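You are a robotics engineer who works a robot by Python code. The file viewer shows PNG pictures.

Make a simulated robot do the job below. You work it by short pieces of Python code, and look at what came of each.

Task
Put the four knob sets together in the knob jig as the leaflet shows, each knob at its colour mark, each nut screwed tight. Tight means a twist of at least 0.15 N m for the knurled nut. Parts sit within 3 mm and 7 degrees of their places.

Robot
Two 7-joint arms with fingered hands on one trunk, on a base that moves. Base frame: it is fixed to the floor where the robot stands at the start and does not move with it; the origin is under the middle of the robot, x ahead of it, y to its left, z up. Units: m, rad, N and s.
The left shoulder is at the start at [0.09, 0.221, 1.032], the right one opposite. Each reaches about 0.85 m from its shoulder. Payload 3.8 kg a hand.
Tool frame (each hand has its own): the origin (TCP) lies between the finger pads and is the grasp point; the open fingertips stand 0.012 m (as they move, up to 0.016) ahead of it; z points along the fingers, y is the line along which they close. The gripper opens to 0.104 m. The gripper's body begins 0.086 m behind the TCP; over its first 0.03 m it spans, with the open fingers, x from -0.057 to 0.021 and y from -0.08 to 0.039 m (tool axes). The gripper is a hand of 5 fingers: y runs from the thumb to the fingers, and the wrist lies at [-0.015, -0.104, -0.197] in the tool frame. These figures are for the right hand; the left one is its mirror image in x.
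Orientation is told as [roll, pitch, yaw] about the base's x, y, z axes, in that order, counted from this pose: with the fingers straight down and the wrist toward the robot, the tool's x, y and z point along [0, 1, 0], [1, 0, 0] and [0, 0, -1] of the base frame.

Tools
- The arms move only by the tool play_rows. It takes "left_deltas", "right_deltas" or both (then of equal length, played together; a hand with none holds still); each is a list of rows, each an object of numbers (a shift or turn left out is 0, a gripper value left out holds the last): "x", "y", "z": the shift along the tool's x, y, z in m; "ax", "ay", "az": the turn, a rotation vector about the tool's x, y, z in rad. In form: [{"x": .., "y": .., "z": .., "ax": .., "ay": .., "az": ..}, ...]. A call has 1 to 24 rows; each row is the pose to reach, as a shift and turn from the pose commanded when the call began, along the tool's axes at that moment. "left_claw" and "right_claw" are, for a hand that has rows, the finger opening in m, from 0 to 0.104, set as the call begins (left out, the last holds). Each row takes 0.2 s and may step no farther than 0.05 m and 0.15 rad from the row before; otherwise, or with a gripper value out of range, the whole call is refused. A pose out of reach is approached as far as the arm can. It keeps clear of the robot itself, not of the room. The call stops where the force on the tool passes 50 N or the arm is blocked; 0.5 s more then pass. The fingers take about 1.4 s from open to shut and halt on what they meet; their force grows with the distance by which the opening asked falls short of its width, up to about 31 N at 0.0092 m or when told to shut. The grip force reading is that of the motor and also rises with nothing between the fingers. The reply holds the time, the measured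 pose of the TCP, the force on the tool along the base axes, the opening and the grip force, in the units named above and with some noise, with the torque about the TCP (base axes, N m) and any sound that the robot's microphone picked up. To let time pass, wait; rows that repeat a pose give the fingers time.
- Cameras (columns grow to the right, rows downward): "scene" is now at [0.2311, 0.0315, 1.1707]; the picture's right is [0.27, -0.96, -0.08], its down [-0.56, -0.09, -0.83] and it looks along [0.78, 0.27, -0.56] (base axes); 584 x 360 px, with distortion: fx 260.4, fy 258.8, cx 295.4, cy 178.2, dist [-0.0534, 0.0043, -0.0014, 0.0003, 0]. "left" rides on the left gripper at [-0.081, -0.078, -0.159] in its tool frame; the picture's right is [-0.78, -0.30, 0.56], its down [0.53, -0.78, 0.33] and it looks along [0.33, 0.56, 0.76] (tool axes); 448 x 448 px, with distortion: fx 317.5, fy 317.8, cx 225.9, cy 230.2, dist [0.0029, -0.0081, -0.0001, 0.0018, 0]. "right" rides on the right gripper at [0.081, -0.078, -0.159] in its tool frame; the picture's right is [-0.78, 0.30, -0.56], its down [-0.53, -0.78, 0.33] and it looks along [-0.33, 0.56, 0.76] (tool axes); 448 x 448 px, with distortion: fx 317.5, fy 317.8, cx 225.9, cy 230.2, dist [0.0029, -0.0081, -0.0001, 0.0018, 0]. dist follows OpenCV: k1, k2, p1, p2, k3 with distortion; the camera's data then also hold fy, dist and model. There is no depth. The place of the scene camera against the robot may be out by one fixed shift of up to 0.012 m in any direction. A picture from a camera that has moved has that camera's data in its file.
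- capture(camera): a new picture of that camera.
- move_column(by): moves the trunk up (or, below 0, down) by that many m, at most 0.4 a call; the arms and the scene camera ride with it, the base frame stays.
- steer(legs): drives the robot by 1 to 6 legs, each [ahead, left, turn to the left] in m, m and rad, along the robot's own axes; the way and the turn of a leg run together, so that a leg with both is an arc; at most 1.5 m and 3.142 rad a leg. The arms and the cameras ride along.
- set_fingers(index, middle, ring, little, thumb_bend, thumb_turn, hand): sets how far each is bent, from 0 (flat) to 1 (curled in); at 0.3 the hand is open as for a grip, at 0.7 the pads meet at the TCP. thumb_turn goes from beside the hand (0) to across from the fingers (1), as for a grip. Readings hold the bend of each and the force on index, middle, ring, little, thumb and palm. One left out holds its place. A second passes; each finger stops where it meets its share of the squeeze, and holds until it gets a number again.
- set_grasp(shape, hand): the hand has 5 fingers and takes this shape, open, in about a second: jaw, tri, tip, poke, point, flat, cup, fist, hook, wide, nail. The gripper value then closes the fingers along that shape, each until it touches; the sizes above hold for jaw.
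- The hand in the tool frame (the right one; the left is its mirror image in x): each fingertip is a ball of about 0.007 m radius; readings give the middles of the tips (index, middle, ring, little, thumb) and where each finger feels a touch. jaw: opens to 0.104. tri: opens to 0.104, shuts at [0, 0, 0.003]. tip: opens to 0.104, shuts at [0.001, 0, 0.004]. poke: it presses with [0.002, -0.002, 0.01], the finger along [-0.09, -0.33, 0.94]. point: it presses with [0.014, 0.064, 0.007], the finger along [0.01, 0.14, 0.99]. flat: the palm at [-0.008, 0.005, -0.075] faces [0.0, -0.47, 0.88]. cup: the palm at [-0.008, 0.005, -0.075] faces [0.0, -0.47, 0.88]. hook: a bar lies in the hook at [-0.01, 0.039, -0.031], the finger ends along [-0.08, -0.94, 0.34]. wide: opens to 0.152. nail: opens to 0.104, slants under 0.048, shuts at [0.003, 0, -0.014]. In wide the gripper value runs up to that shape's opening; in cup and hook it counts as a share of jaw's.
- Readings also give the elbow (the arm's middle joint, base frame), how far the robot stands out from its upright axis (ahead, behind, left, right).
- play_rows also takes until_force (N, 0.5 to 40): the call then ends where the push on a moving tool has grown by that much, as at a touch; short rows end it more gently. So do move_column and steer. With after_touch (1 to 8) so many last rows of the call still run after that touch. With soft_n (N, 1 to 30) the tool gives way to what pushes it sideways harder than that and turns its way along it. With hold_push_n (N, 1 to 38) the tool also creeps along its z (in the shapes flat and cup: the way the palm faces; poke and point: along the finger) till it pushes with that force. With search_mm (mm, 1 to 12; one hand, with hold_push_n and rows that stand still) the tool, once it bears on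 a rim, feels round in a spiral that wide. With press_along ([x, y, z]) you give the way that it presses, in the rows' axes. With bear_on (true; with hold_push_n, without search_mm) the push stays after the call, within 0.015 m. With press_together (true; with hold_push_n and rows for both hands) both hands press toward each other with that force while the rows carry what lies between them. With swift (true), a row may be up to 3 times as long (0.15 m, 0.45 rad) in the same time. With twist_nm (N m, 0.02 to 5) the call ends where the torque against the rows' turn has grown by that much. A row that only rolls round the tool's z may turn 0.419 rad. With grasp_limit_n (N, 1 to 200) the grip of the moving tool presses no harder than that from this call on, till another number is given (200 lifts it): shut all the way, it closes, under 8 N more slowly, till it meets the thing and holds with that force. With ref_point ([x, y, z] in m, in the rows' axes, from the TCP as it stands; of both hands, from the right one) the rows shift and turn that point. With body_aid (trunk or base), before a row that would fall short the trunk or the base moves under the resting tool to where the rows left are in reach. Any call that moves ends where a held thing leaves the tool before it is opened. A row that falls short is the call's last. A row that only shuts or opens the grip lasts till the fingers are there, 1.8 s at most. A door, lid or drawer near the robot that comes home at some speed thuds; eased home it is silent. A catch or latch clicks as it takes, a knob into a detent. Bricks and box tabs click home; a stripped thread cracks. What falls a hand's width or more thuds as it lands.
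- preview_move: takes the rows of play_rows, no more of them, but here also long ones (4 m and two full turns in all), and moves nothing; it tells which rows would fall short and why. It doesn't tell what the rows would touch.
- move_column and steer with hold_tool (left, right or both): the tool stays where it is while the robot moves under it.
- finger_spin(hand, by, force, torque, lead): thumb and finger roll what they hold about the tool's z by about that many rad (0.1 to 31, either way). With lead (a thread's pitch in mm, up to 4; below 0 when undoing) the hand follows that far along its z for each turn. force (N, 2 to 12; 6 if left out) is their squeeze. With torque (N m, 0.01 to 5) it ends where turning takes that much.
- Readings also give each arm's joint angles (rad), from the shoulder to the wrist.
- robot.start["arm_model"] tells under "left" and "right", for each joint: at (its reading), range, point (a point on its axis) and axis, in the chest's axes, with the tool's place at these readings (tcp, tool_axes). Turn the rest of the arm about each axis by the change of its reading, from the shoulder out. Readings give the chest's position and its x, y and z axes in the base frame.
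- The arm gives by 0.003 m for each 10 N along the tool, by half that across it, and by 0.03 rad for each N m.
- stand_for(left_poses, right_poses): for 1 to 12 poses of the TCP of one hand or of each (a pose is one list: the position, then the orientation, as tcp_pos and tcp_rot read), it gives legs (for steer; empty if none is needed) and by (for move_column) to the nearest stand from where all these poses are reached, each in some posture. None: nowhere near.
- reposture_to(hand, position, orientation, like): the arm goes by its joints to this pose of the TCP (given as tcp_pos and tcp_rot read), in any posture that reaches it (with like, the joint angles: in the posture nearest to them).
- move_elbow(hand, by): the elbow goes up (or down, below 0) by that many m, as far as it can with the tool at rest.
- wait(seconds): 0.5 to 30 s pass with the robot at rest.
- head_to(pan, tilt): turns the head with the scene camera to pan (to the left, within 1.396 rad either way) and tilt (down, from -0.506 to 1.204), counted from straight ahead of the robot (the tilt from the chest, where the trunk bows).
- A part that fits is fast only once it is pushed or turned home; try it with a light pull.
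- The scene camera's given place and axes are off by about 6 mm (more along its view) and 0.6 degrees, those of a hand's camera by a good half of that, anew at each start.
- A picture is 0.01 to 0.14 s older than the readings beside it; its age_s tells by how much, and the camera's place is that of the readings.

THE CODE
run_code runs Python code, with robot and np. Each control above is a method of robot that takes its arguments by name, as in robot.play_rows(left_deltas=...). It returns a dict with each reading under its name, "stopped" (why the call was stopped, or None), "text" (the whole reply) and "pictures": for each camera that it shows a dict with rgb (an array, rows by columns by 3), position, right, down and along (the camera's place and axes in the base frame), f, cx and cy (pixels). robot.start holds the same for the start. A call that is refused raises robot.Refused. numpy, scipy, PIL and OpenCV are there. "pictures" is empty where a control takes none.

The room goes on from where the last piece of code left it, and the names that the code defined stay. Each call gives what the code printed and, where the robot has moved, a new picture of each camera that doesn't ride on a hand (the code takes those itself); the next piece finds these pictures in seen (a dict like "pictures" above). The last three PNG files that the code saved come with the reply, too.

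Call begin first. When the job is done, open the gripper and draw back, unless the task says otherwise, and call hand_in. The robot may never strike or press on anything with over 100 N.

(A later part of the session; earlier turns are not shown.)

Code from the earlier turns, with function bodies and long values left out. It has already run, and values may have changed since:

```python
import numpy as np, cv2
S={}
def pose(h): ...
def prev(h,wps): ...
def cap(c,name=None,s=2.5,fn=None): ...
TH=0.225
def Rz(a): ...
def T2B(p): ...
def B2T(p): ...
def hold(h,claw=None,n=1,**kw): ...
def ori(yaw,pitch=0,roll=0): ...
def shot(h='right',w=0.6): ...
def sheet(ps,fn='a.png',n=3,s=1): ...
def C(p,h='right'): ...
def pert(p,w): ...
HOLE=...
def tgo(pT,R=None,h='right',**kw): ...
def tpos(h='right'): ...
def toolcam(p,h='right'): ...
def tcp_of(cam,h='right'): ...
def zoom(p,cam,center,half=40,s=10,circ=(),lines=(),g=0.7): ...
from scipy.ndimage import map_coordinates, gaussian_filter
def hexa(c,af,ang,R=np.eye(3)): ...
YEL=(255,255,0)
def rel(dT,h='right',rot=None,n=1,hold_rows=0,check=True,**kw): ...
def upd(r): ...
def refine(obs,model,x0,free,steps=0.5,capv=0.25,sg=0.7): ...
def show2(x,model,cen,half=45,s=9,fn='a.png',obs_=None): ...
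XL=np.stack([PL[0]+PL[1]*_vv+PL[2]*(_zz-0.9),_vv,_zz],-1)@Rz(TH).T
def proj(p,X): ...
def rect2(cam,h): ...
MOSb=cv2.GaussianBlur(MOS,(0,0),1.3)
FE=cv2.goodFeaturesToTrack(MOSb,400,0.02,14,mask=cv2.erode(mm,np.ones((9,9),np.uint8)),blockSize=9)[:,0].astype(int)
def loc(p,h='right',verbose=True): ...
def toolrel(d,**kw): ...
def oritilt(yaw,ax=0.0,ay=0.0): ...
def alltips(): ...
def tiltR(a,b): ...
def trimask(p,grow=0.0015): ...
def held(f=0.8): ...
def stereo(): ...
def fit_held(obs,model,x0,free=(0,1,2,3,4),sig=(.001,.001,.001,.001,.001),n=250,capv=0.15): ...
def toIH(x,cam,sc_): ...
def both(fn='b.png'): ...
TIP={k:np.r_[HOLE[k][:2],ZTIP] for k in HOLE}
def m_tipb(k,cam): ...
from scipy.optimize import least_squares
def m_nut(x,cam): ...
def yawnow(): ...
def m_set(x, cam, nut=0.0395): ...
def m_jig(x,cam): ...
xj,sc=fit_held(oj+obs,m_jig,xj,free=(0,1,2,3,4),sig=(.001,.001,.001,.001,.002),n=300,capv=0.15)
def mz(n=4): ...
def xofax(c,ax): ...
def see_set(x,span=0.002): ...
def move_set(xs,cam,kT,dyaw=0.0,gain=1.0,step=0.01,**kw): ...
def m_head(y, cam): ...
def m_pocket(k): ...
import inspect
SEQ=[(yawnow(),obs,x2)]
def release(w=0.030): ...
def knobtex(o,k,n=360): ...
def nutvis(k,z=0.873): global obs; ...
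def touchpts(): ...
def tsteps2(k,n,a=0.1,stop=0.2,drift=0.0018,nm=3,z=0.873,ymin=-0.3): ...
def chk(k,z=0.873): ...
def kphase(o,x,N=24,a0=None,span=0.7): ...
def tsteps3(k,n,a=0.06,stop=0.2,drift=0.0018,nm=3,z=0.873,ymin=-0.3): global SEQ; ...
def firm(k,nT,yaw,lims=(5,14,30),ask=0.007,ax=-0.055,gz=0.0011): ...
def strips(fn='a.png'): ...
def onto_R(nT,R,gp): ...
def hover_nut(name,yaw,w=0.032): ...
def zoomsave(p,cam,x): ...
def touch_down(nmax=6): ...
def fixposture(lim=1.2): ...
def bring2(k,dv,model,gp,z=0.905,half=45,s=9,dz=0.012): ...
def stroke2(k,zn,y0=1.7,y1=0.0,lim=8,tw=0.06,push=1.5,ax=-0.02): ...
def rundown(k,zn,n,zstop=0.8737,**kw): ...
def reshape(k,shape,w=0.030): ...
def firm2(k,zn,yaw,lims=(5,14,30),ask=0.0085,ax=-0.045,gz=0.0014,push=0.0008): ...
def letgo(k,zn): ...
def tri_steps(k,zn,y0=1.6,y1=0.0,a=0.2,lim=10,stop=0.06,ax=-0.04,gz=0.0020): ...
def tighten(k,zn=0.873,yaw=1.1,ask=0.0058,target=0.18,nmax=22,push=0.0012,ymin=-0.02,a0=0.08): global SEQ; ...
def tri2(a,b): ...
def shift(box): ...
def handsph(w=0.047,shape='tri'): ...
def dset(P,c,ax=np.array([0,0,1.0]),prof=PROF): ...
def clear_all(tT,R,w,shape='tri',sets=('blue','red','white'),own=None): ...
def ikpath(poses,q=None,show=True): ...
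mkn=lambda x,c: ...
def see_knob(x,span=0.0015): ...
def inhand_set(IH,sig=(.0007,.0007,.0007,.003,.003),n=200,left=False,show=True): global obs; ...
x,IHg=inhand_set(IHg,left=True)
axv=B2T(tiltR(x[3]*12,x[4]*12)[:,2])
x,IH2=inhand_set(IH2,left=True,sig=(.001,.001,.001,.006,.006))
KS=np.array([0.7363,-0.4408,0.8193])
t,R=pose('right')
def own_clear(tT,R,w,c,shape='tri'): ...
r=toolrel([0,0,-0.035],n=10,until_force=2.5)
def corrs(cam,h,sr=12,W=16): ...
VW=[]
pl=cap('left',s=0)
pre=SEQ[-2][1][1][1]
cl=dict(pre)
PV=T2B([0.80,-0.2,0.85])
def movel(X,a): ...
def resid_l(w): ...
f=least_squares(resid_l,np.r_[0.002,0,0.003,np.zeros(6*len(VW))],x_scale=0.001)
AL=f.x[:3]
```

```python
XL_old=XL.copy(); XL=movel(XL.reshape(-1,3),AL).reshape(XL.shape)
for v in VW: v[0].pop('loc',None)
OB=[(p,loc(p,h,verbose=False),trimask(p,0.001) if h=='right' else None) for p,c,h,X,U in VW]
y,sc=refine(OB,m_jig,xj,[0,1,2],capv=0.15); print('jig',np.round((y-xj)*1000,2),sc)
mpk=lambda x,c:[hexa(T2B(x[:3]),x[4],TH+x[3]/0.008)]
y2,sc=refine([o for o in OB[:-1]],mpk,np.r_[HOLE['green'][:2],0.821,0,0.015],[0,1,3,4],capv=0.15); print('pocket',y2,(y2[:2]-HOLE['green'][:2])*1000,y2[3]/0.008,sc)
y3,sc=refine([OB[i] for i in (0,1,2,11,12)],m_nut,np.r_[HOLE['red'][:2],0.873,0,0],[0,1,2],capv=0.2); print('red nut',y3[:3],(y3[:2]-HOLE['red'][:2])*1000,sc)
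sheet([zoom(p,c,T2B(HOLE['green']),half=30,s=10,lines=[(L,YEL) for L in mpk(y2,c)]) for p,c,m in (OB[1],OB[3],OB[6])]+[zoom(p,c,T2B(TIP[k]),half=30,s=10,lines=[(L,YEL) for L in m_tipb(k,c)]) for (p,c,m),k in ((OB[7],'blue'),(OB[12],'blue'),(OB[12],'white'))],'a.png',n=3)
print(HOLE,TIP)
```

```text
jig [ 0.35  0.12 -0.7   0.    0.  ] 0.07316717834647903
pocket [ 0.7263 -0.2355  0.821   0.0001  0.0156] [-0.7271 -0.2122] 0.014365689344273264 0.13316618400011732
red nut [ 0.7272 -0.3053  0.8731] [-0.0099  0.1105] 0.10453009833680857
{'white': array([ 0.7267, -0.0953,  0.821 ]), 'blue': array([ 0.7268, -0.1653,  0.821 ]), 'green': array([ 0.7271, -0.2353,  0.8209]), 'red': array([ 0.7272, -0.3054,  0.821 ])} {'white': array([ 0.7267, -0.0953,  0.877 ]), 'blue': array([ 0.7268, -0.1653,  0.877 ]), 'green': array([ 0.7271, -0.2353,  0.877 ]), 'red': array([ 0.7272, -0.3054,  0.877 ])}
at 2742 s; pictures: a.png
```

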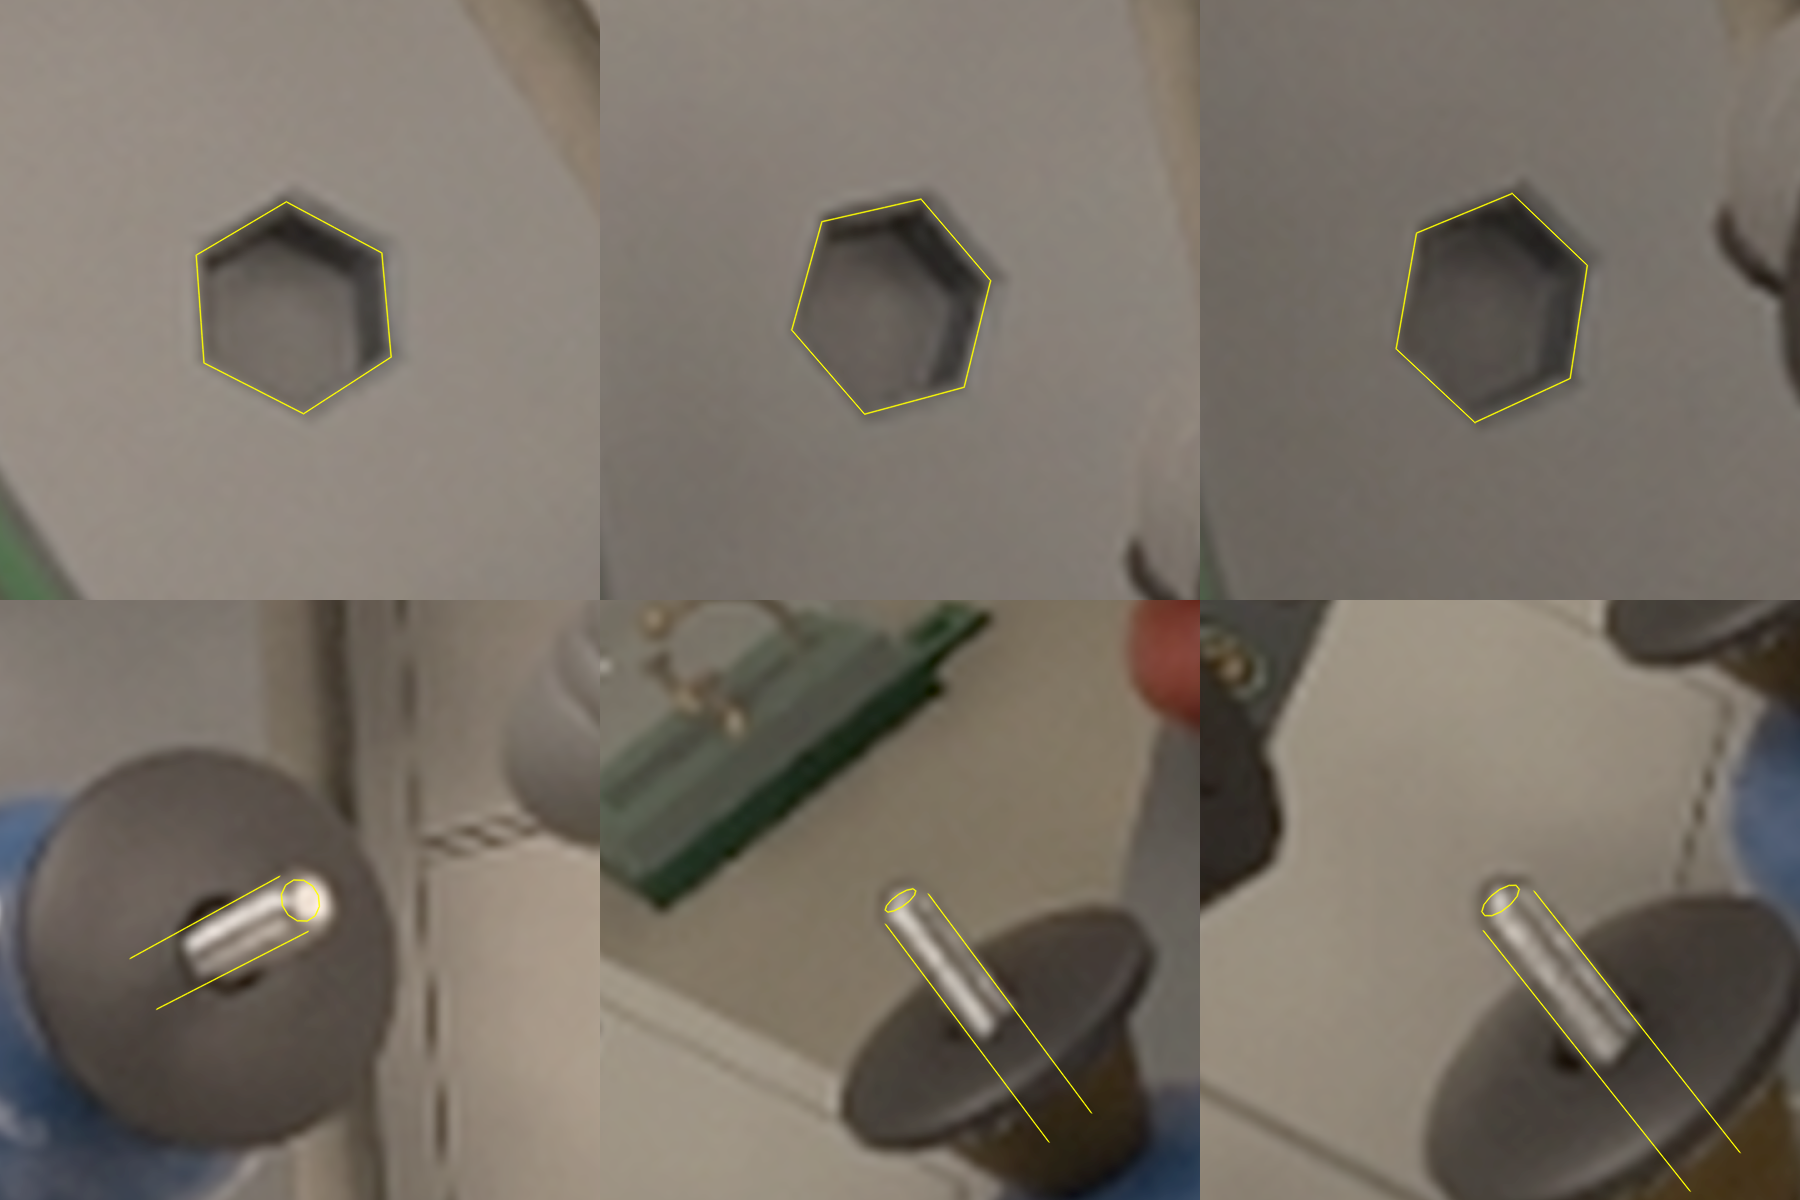

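```python
kc=np.r_[HOLE['green'][:2],0.834]; GK3=np.array([0.0,0.0010,0.002])
for yw in (0.2,0.4,0.6,0.9,1.2,1.4): print(yw,clear_all(kc-B2T(ori(yw)@GK3),ori(yw),0.047,own=(kc,np.array([0,0,1.0]))))
tgo([0.73,-0.33,0.93],ori(0.85)); hold('right',0.049,n=1,grasp_limit_n=200); tgo([*KS[:2],0.90],ori(0.85),step=0.02); print(S['right_joint angles'])
p,c,y,tl=see_set(np.r_[KS,0,0],span=0.002); KS2=y[:3].copy()
tgo([*KS2[:2],0.862],ori(0.85),step=0.01); p,c,y,tl=see_set(np.r_[KS2,0,0],span=0.002)
sheet([zoom(p,c,T2B(KS+[0,0,0.015]),half=75,s=6.5,lines=[(L,YEL) for L in m_set(y,c)])],'a.png',n=1)
```

```text
0.2 {'blue': 34.6, 'red': 12.3, 'white': 101.0, 'leaf': 9.1, 'jig': 2.8, 'table': 24.5, 'own': 8.1}
0.4 {'blue': 28.4, 'red': 15.1, 'white': 94.0, 'leaf': 9.8, 'jig': 2.5, 'table': 24.5, 'own': 8.1}
0.6 {'blue': 22.1, 'red': 20.7, 'white': 87.4, 'leaf': 12.0, 'jig': 2.5, 'table': 24.5, 'own': 8.1}
0.9 {'blue': 12.4, 'red': 20.1, 'white': 78.8, 'leaf': 17.6, 'jig': 2.5, 'table': 24.5, 'own': 8.1}
1.2 {'blue': 5.3, 'red': 9.6, 'white': 74.0, 'leaf': 23.1, 'jig': 2.5, 'table': 24.5, 'own': 8.1}
1.4 {'blue': 4.7, 'red': 4.9, 'white': 68.8, 'leaf': 25.6, 'jig': 2.5, 'table': 24.5, 'own': 8.1}
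[-0.829, 1.054, 0.138, 2.169, 0.89, -0.569, -0.115]
[ 0.7361 -0.4398  0.8193] 0.112 in tool [-0.4  0.4 81.6]
[ 0.736  -0.4394  0.8193] 0.105 in tool [ 1.   0.2 41.5]
at 2747 s; pictures: scene, a.png
```

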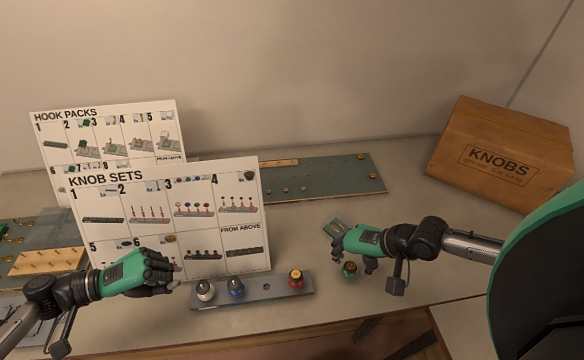

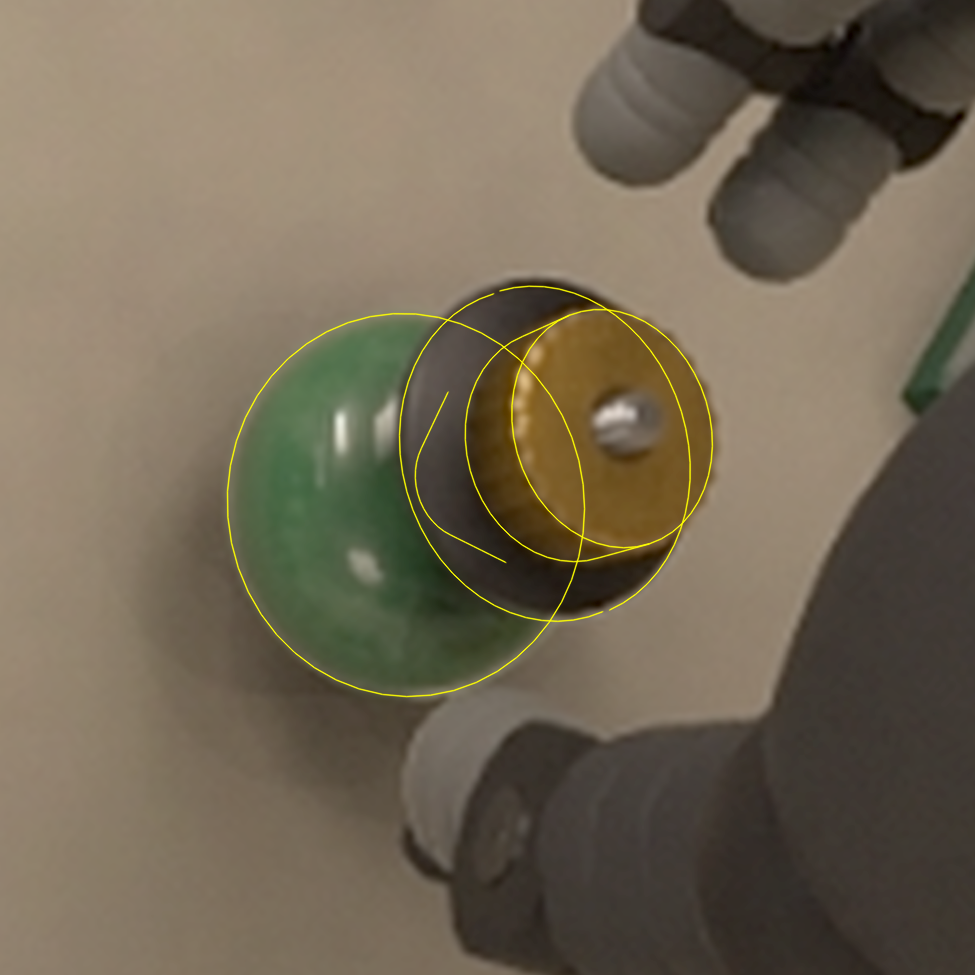

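```python
GK3=np.array([0.0,0.0010,0.0028]); KS2=np.r_[(KS[:2]+KS2[:2]+y[:2])/3,0.8193]
tgo([*KS2[:2],0.862],ori(0.65),step=0.01); p,c,y,tl=see_set(np.r_[KS2,0,0],span=0.0015)
r=toolrel(tl-GK3-[0,0,0.016],n=8,until_force=2); p,c,y,tl=see_set(y,span=0.0015); alltips()
r=toolrel(tl-GK3,n=6,until_force=2); p,c,y,tl=see_set(y,span=0.0015); alltips()
if np.abs(tl-GK3).max()>0.0009: r=toolrel((tl-GK3)*0.7,n=2,until_force=2); p,c,y,tl=see_set(y,span=0.0015)
hold('right',0.024,n=3,grasp_limit_n=5); alltips(); print(S['right_finger forces'],S['right_width'])
hold('right',None,n=1,grasp_limit_n=9); alltips(); print(S['right_finger forces'],S['right_width'],mz(2))
held(); r=rel([0,0,0.006],n=4); alltips(); print(S['right_finger forces'],S['right_width'],mz(3))
x,IHg=inhand_set((GK3,np.array([0,0,-1.0])),left=True)
```

```text
[ 0.7366 -0.44    0.8193] 0.101 in tool [-0.7  0.5 43.9]
[ 0.735  -0.4402  0.8193] 0.093 in tool [ 1.4  0.4 17.8]
   no touch tips [0.0087, 0.0309, 0.0039] [-0.0099, 0.0312, 0.0029] [0.0003, -0.0328, 0.0032]
[ 0.7359 -0.4396  0.8193] 0.062 in tool [-0.   1.4  3.7]
   no touch tips [0.0087, 0.0309, 0.0039] [-0.0099, 0.0312, 0.0029] [0.0003, -0.0328, 0.0032]
[ 0.7364 -0.44    0.8193] 0.057 in tool [-0.8  1.4  4. ]
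   right_touch: [[0.0067, 0.0177, 0.0032], [-0.008, 0.0183, 0.0041], -, -, [-0.0017, -0.0173, 0.0031]] tips [0.009, 0.0235, 0.0032] [-0.0091, 0.0228, 0.0044] [0.0001, -0.0242, 0.003]
[1.0, 2.3, 0.0, 0.0, 3.0, 0.1] 0.0341
   right_touch: [[0.0072, 0.0186, 0.0042], [-0.0081, 0.0179, 0.004], -, -, [-0.0005, -0.018, 0.0027]] tips [0.0078, 0.0228, 0.0033] [-0.0091, 0.0228, 0.0044] [0.0001, -0.0242, 0.003]
[2.4, 3.2, 0.0, 0.0, 5.2, 0.0] 0.0312 (array([-0.015,  0.02 ,  0.015]), array([-0.1, -0.1,  1.2]))
   right_touch: [[0.007, 0.0175, 0.0039], [-0.0078, 0.0181, 0.0043], -, -, [-0.0013, -0.018, 0.0031]] tips [0.0078, 0.0228, 0.0033] [-0.0091, 0.0228, 0.0044] [0.0007, -0.0236, 0.0035]
[2.3, 3.0, 0.1, 0.0, 4.9, 0.1] 0.0308 (array([ 0.01 , -0.01 ,  0.017]), array([ 0.1,  0. , -1.5]))
set [ 0.7363 -0.4417  0.8243] axis [0.023 0.005 1.   ] 0.08 in tool [-0.9  0.8  2.9] [-0.001  0.022 -1.   ]
at 2761 s; pictures: scene, a.png
```

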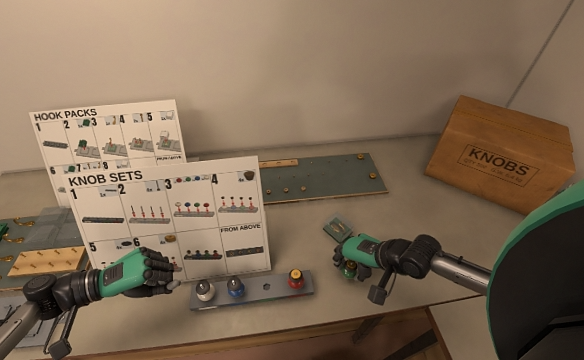

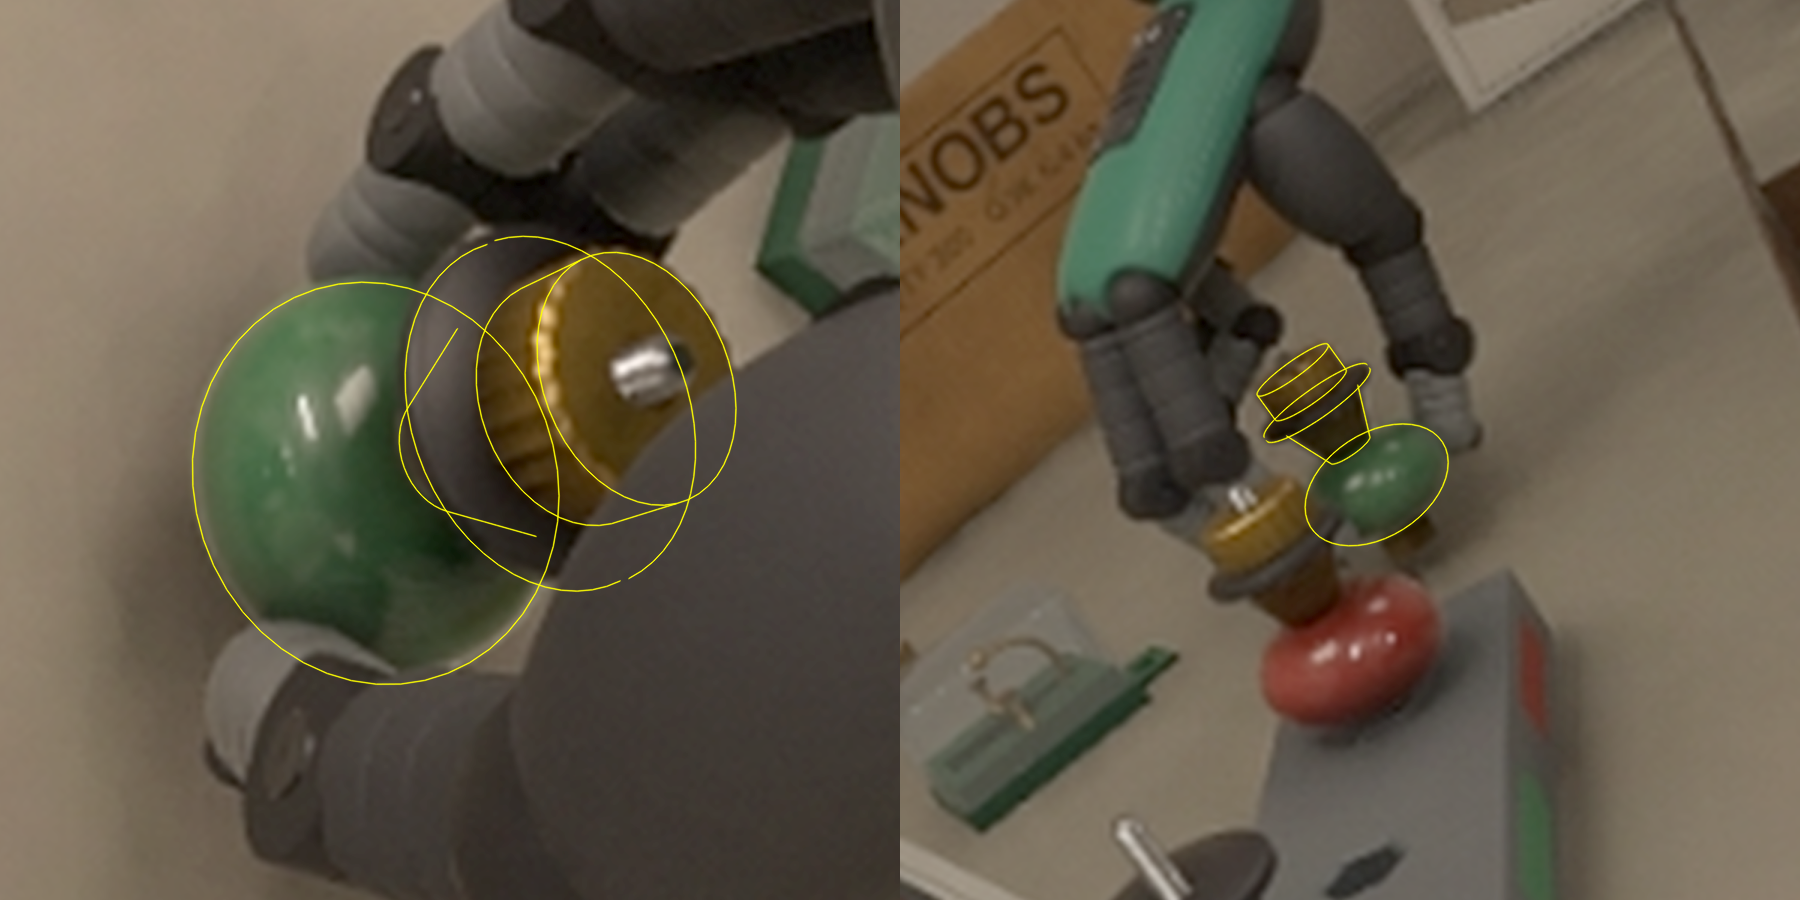

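```python
hold('right',None,n=1,grasp_limit_n=12); print(S['right_finger forces']); pA=shot(w=0.5); pB=shot(w=3); alltips()
a=cv2.cvtColor(pA['rgb'],cv2.COLOR_RGB2GRAY).astype(np.float32); b=cv2.cvtColor(pB['rgb'],cv2.COLOR_RGB2GRAY).astype(np.float32)
u0=proj(toolcam(pA),np.array([0,0,-0.03]))[0].astype(int); sl=(slice(u0[1]-22,u0[1]+12),slice(u0[0]-30,u0[0]+15))
W=np.eye(2,3,dtype=np.float32); cc,W=cv2.findTransformECC(a[sl],b[sl],W,cv2.MOTION_TRANSLATION); print('creep px',W[:,2],cc)
assert np.abs(W[:,2]).max()<0.5
rel([0,0,0.10],n=8); held(); tgo([0.727,-0.33,0.925],ori(0.5),step=0.015); held(); tgo([0.722,-0.235,0.925],ori(0.3),step=0.015); held(); alltips(); print(S['right_joint angles'])
x,IHg=inhand_set(IHg,left=True,show=False)
obs=stereo(); p,c,m=obs[1]
hb=x[:3]-B2T(tiltR(x[3]*12,x[4]*12)[:,2])*0.0203
sheet([zoom(p,c,T2B(hb+[0,0,0.012]),half=50,s=9,lines=[(L,YEL) for L in m_set(x,c)]),zoom(p,c,T2B(hb+[0,0,0.004]),half=18,s=25,g=0.5)],'a.png',n=2); print(B2T(c['position']))
```

```text
[3.5, 4.2, 0.1, 0.1, 7.3, 0.0]
   right_touch: [[0.0077, 0.018, 0.0036], [-0.0078, 0.0189, 0.0044], -, -, [-0.0011, -0.0183, 0.003]] tips [0.0086, 0.0238, 0.0042] [-0.0091, 0.0228, 0.0044] [-0.0003, -0.0222, 0.0036]
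creep px [-0.0074 -0.0199] 0.9998773362714024
   right_touch: [[0.007, 0.0191, 0.0032], [-0.0085, 0.018, 0.0037], -, -, [-0.0009, -0.0183, 0.0032]] tips [0.0094, 0.022, 0.0032] [-0.0091, 0.0228, 0.0044] [0.0007, -0.0229, 0.003]
[-0.316, 0.201, -0.476, 2.204, -0.295, -1.267, 0.527]
set [ 0.7246 -0.2373  0.9223] axis [0.041 0.028 0.999] 0.088 in tool [-1.5 -0.   1.7] [ 0.012  0.045 -0.999]
[0.6109 0.0824 0.974 ]
at 2772 s; pictures: scene, a.png
```

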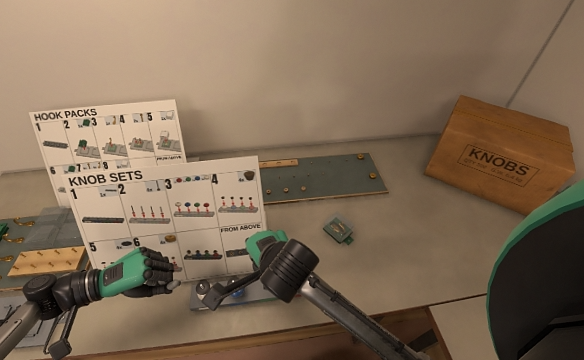

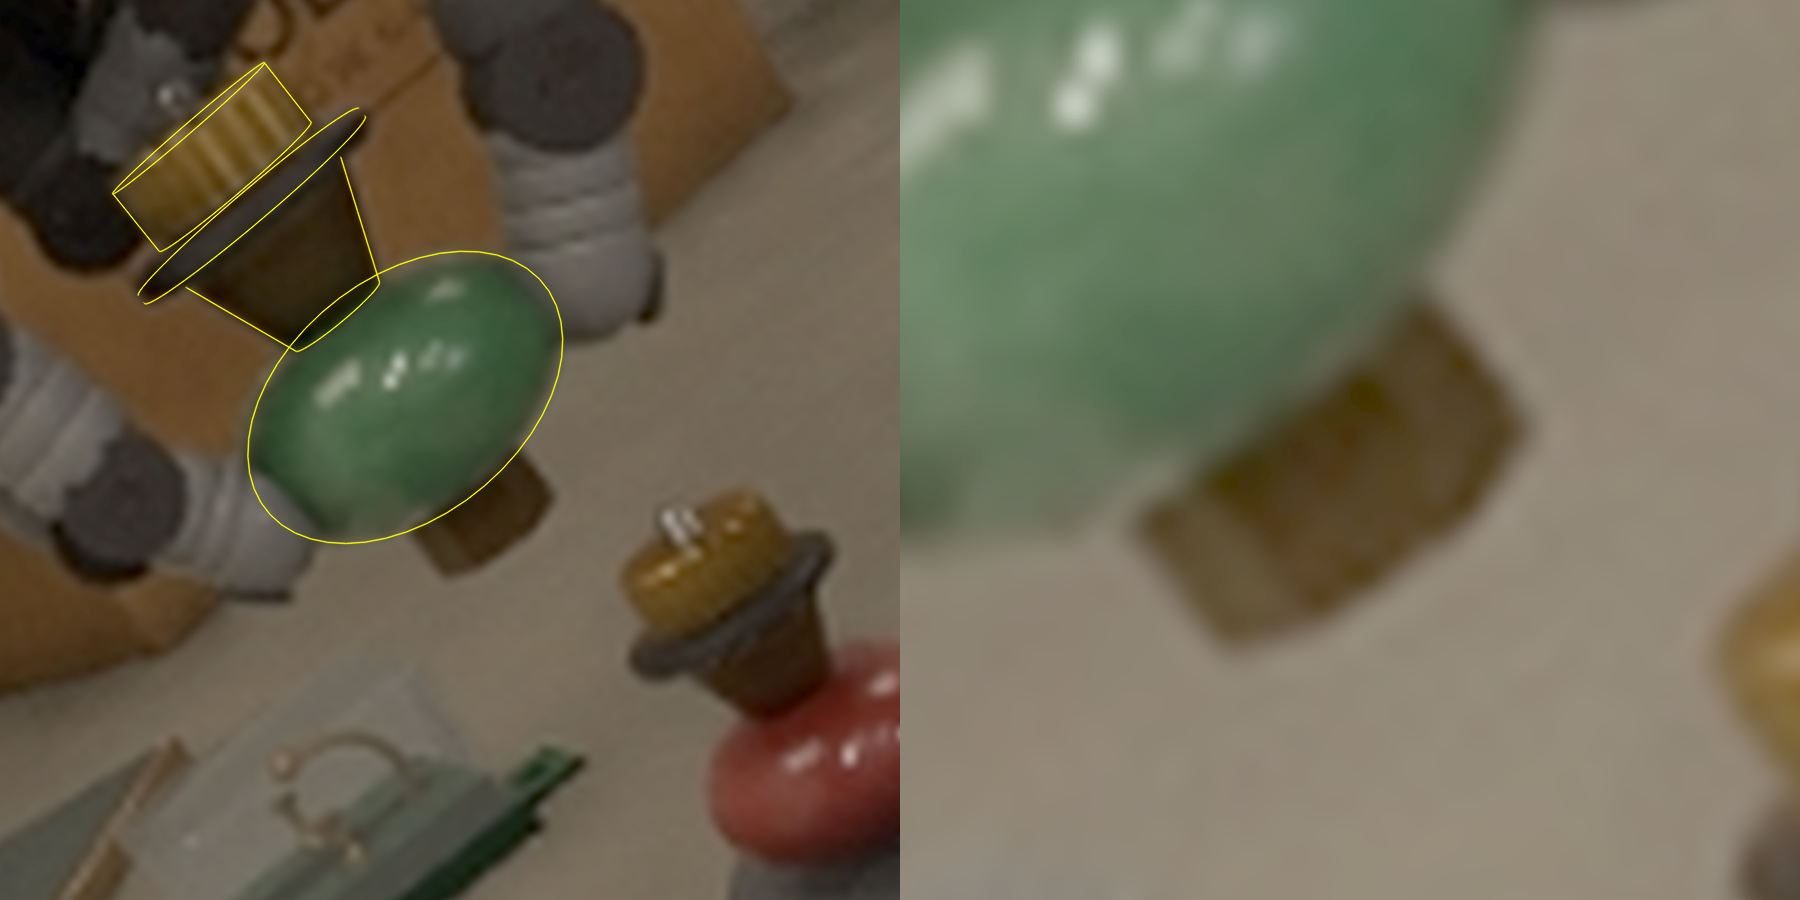

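```python
import inspect
x,IHg=inhand_set(IHg,left=True,show=False)
ax_=tiltR(x[3]*12,x[4]*12)[:,2]
hb=B2T(T2B(x[:3])-ax_*0.0203)
print('head bottom',hb, 'yaw',yawnow(), S['right_finger forces'])
res=[]
for a in np.arange(0,np.pi/3,0.05):
    y=np.r_[hb,x[3:5],a*0.008]
    yy,sc=refine(obs[1:],m_head,y,[0,1,2],capv=0.2)
    res.append((round(a,2),round(sc,3),np.round((yy[:3]-hb)*1000,1)))
for r_ in res: print(r_)
p,c,_=obs[1]
sheet([zoom(p,c,T2B(hb),half=25,s=16),zoom(p,c,T2B(hb),half=25,s=16,lines=[(L,YEL) for L in m_head(np.r_[hb,x[3:5],0.34*0.008],c)])],'a.png',n=2)
```

```text
set [ 0.7246 -0.2374  0.9223] axis [0.042 0.028 0.999] 0.088 in tool [-1.5 -0.   1.7] [ 0.012  0.046 -0.999]
head bottom [ 0.7238 -0.238   0.9021] yaw 0.30200000000000005 [5.4, 5.9, 0.1, 0.1, 10.7, 0.1]
(np.float64(0.0), np.float64(0.163), array([-4.9, 17.7,  4. ]))
(np.float64(0.05), np.float64(0.158), array([ 1.7,  0.3, -0.1]))
(np.float64(0.1), np.float64(0.152), array([ 0.5,  0.2, -0.2]))
(np.float64(0.15), np.float64(0.155), array([  7.6, -19.3,  -4.7]))
(np.float64(0.2), np.float64(0.157), array([ 2.7, -6.1, -1.5]))
(np.float64(0.25), np.float64(0.159), array([ 2.5, -5.4, -1.5]))
(np.float64(0.3), np.float64(0.16), array([ 0.7,  0.3, -0.1]))
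(np.float64(0.35), np.float64(0.16), array([ 3.2, -5.7, -1.4]))
(np.float64(0.4), np.float64(0.159), array([ 4.8, -9.7, -2.4]))
(np.float64(0.45), np.float64(0.157), array([ 4.8, -9. , -2.1]))
(np.float64(0.5), np.float64(0.153), array([ 5.1, -9.5, -2.3]))
(np.float64(0.55), np.float64(0.152), array([-2. ,  6. ,  1.2]))
(np.float64(0.6), np.float64(0.159), array([-4.3, 13.1,  2.9]))
(np.float64(0.65), np.float64(0.164), array([-5.3, 16.2,  3.6]))
(np.float64(0.7), np.float64(0.166), array([-6.4, 20. ,  4.4]))
(np.float64(0.75), np.float64(0.166), array([-7.4, 23. ,  5.2]))
(np.float64(0.8), np.float64(0.166), array([-6.4, 19.8,  4.5]))
(np.float64(0.85), np.float64(0.167), array([-7.3, 22.9,  5.2]))
(np.float64(0.9), np.float64(0.165), array([-8.6, 27. ,  6.1]))
(np.float64(0.95), np.float64(0.165), array([-6.3, 21.2,  4.8]))
(np.float64(1.0), np.float64(0.164), array([-5.7, 19.7,  4.5]))
at 2773 s; pictures: scene, a.png
```

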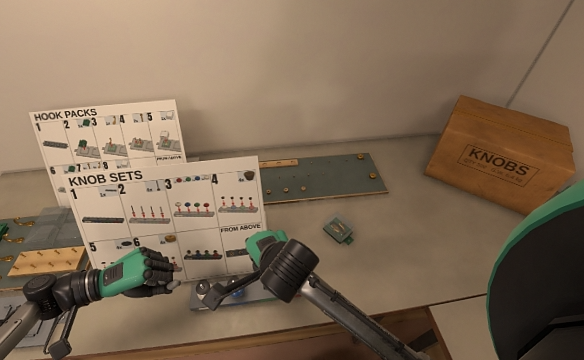

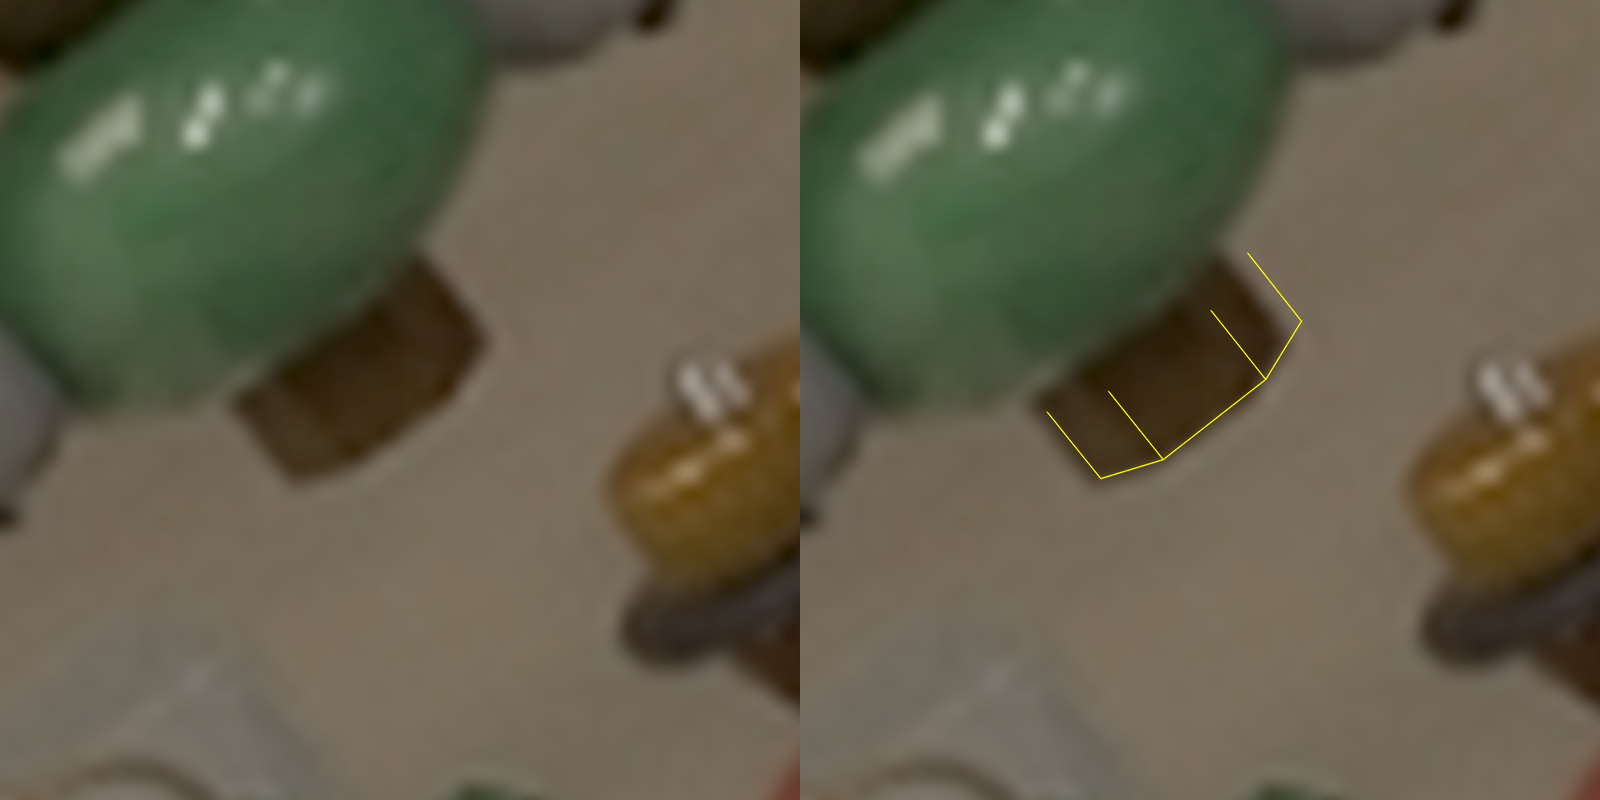

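```python
for yw in (-0.04,0.1,0.9,1.01,1.1):
    for w in (0.04,0.05):
        try: print(yw,w,clear_all(np.r_[HOLE['green'][:2],0.836],ori(yw),w,'tri',['red','blue','white'],None))
        except Exception as e: print(yw,w,'err',e)
```

```text
-0.04 0.04 {'red': 9.8, 'blue': 40.8, 'white': 107.8, 'leaf': 12.0, 'jig': 2.7, 'table': 24.5}
-0.04 0.05 {'red': 9.8, 'blue': 43.2, 'white': 109.1, 'leaf': 8.3, 'jig': 4.5, 'table': 24.5}
0.1 0.04 {'red': 11.9, 'blue': 36.9, 'white': 103.8, 'leaf': 11.1, 'jig': 2.6, 'table': 24.5}
0.1 0.05 {'red': 11.9, 'blue': 38.6, 'white': 104.5, 'leaf': 7.4, 'jig': 4.2, 'table': 24.5}
0.9 0.04 {'red': 21.2, 'blue': 12.8, 'white': 79.3, 'leaf': 18.9, 'jig': 2.5, 'table': 24.5}
0.9 0.05 {'red': 20.0, 'blue': 11.7, 'white': 77.6, 'leaf': 16.2, 'jig': 2.5, 'table': 24.5}
1.01 0.04 {'red': 17.4, 'blue': 9.7, 'white': 77.0, 'leaf': 20.5, 'jig': 2.5, 'table': 24.5}
1.01 0.05 {'red': 16.0, 'blue': 8.1, 'white': 75.1, 'leaf': 18.2, 'jig': 2.5, 'table': 24.5}
1.1 0.04 {'red': 14.6, 'blue': 7.7, 'white': 75.7, 'leaf': 22.0, 'jig': 2.5, 'table': 24.5}
1.1 0.05 {'red': 12.8, 'blue': 5.7, 'white': 73.6, 'leaf': 20.0, 'jig': 2.5, 'table': 24.5}
at 2773 s; pictures: none, as the robot has not moved
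```

```python
print(prev('right',[(T2B([*HOLE['green'][:2],0.835]),oritilt(-0.04,0.04,0))]))
r=move_set(x,obs[0][1],np.r_[HOLE['green'][:2],0.905],dyaw=-0.34,gain=0.8,until_force=3); print(r['stopped'],tpos(),yawnow(),S['right_finger forces']); held()
x,IHg=inhand_set(IHg,left=True,show=True)
both()
```

```text
every row is in reach
right fingertips at the last pose, as now bent (base frame): [[0.781, -0.055, 0.831], [0.785, -0.072, 0.831], [0.764, -0.093, 0.901], [0.766, -0.105, 0.906], [0.738, -0.071, 0.834]]
None [ 0.725  -0.2343  0.9073] -0.04500000000000001 [4.8, 6.6, 0.0, 0.0, 10.6, 0.1]
set [ 0.7275 -0.2356  0.9046] axis [-0.023 -0.013  1.   ] 0.088 in tool [-1.4  1.9  2.6] [-0.007  0.011 -1.   ]
at 2776 s; pictures: scene, a.png, b.png
```

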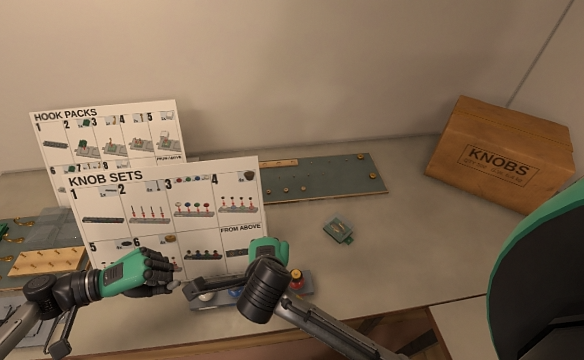

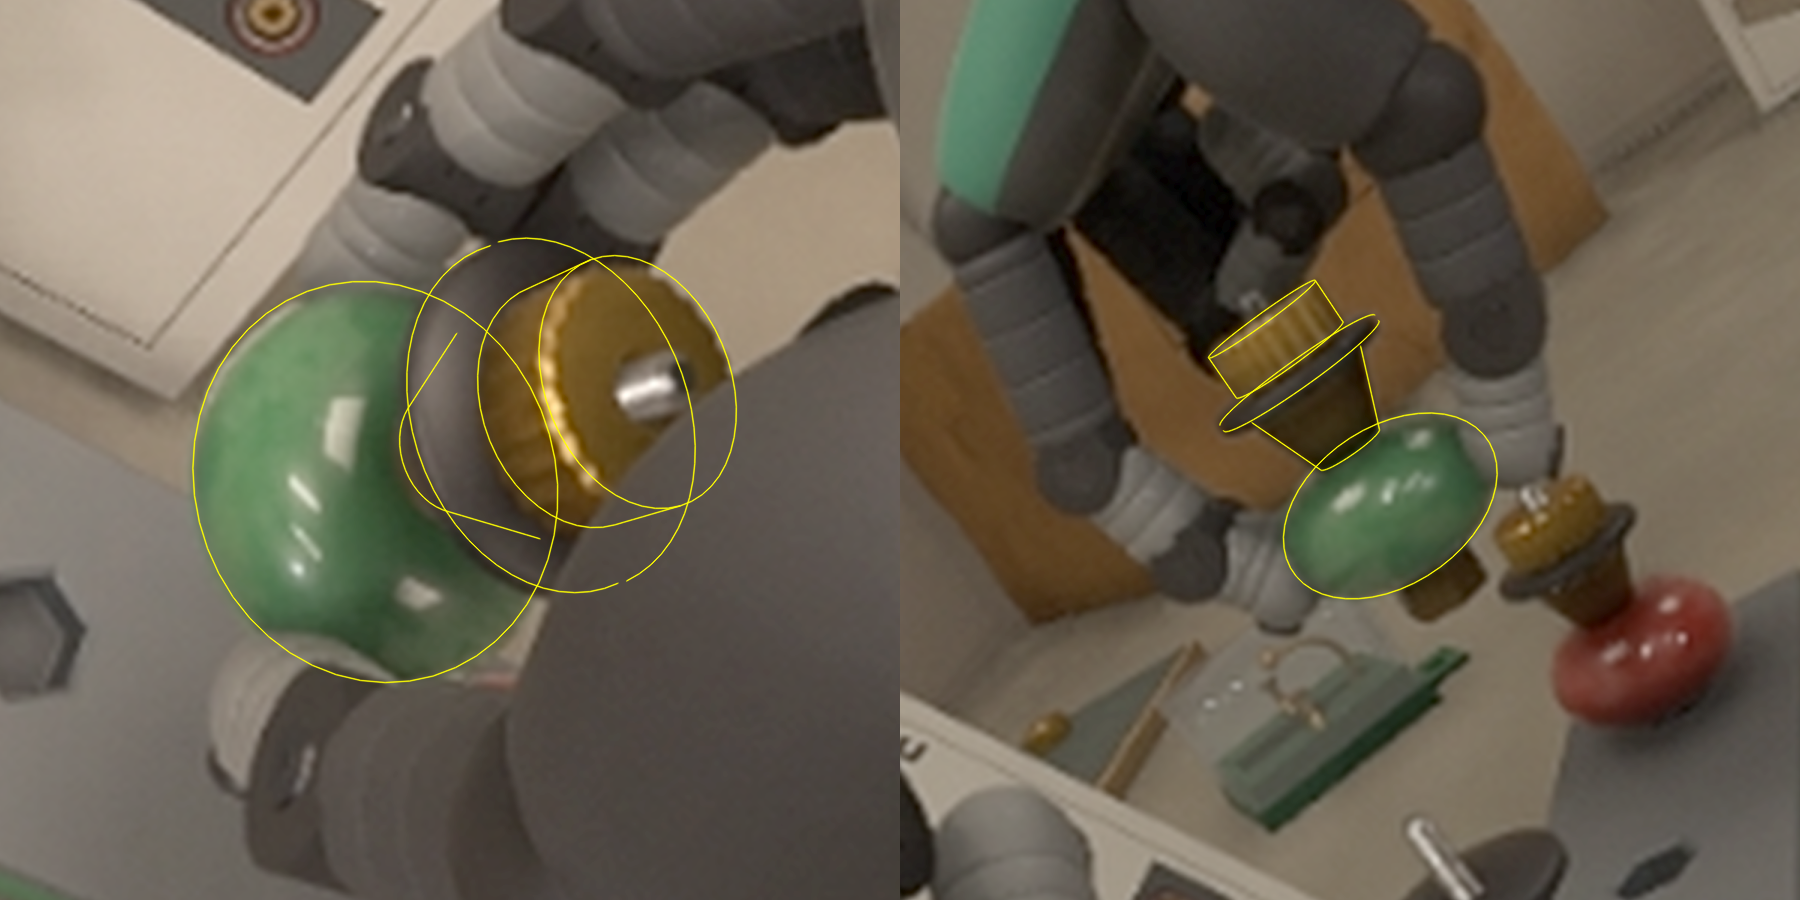

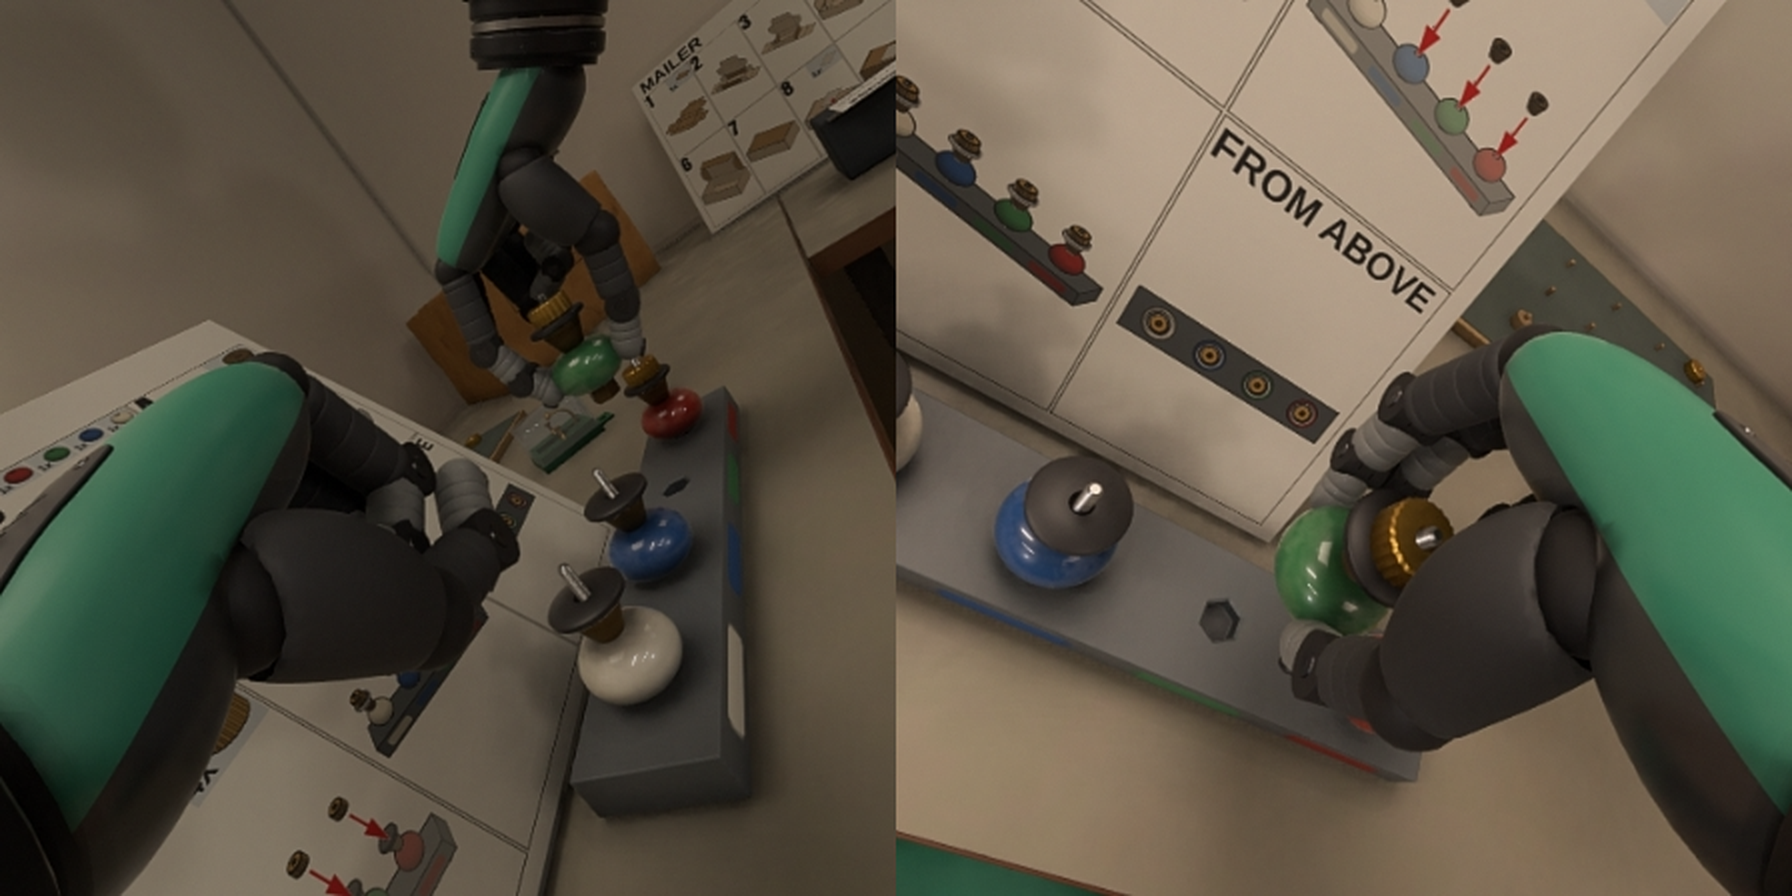

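```python
r=move_set(x,obs[0][1],np.r_[HOLE['green'][:2],0.851],dyaw=0,gain=0.4,until_force=3); print(r['stopped'],tpos(),yawnow(),S['right_finger forces']); held()
def setloc(IH,fn='a.png'):
    global obs
    obs=stereo(); t,R=tcp_of(obs[0][1])
    x,sc=fit_held(obs,m_set,xofax(B2T(t+R@IH[0]),B2T(R@IH[1])),sig=(.0008,.0008,.0008,.002,.002),n=200,capv=0.2); IH2=toIH(x,obs[0][1],12)
    a=tiltR(x[3]*12,x[4]*12)[:,2]; hb=B2T(T2B(x[:3])-a*0.0203)
    print('set',np.round(x[:3],4),'axis',np.round(B2T(a),3),round(sc,3),'in tool',np.round(IH2[0]*1000,1),'head-hole',np.round((hb-HOLE['green'])*1000,1))
    return x,IH2,hb
x,IH2,hb=setloc(IHg)
md=lambda y,c: m_set(y,c)+m_head(np.r_[hb,y[3:5],0],c)+m_pocket('green')
show2(x,md,T2B(hb)+[0,0,0.012],half=56,s=8)
```

```text
None [ 0.7265 -0.2326  0.8531] -0.04400000000000001 [5.1, 6.2, 0.1, 0.1, 10.5, 0.0]
set [ 0.727  -0.2335  0.8517] axis [ 0.012 -0.028  1.   ] 0.078 in tool [-0.5  0.7  1.8] head-hole [-0.4  2.4 10.5]
at 2779 s; pictures: scene, a.png
```

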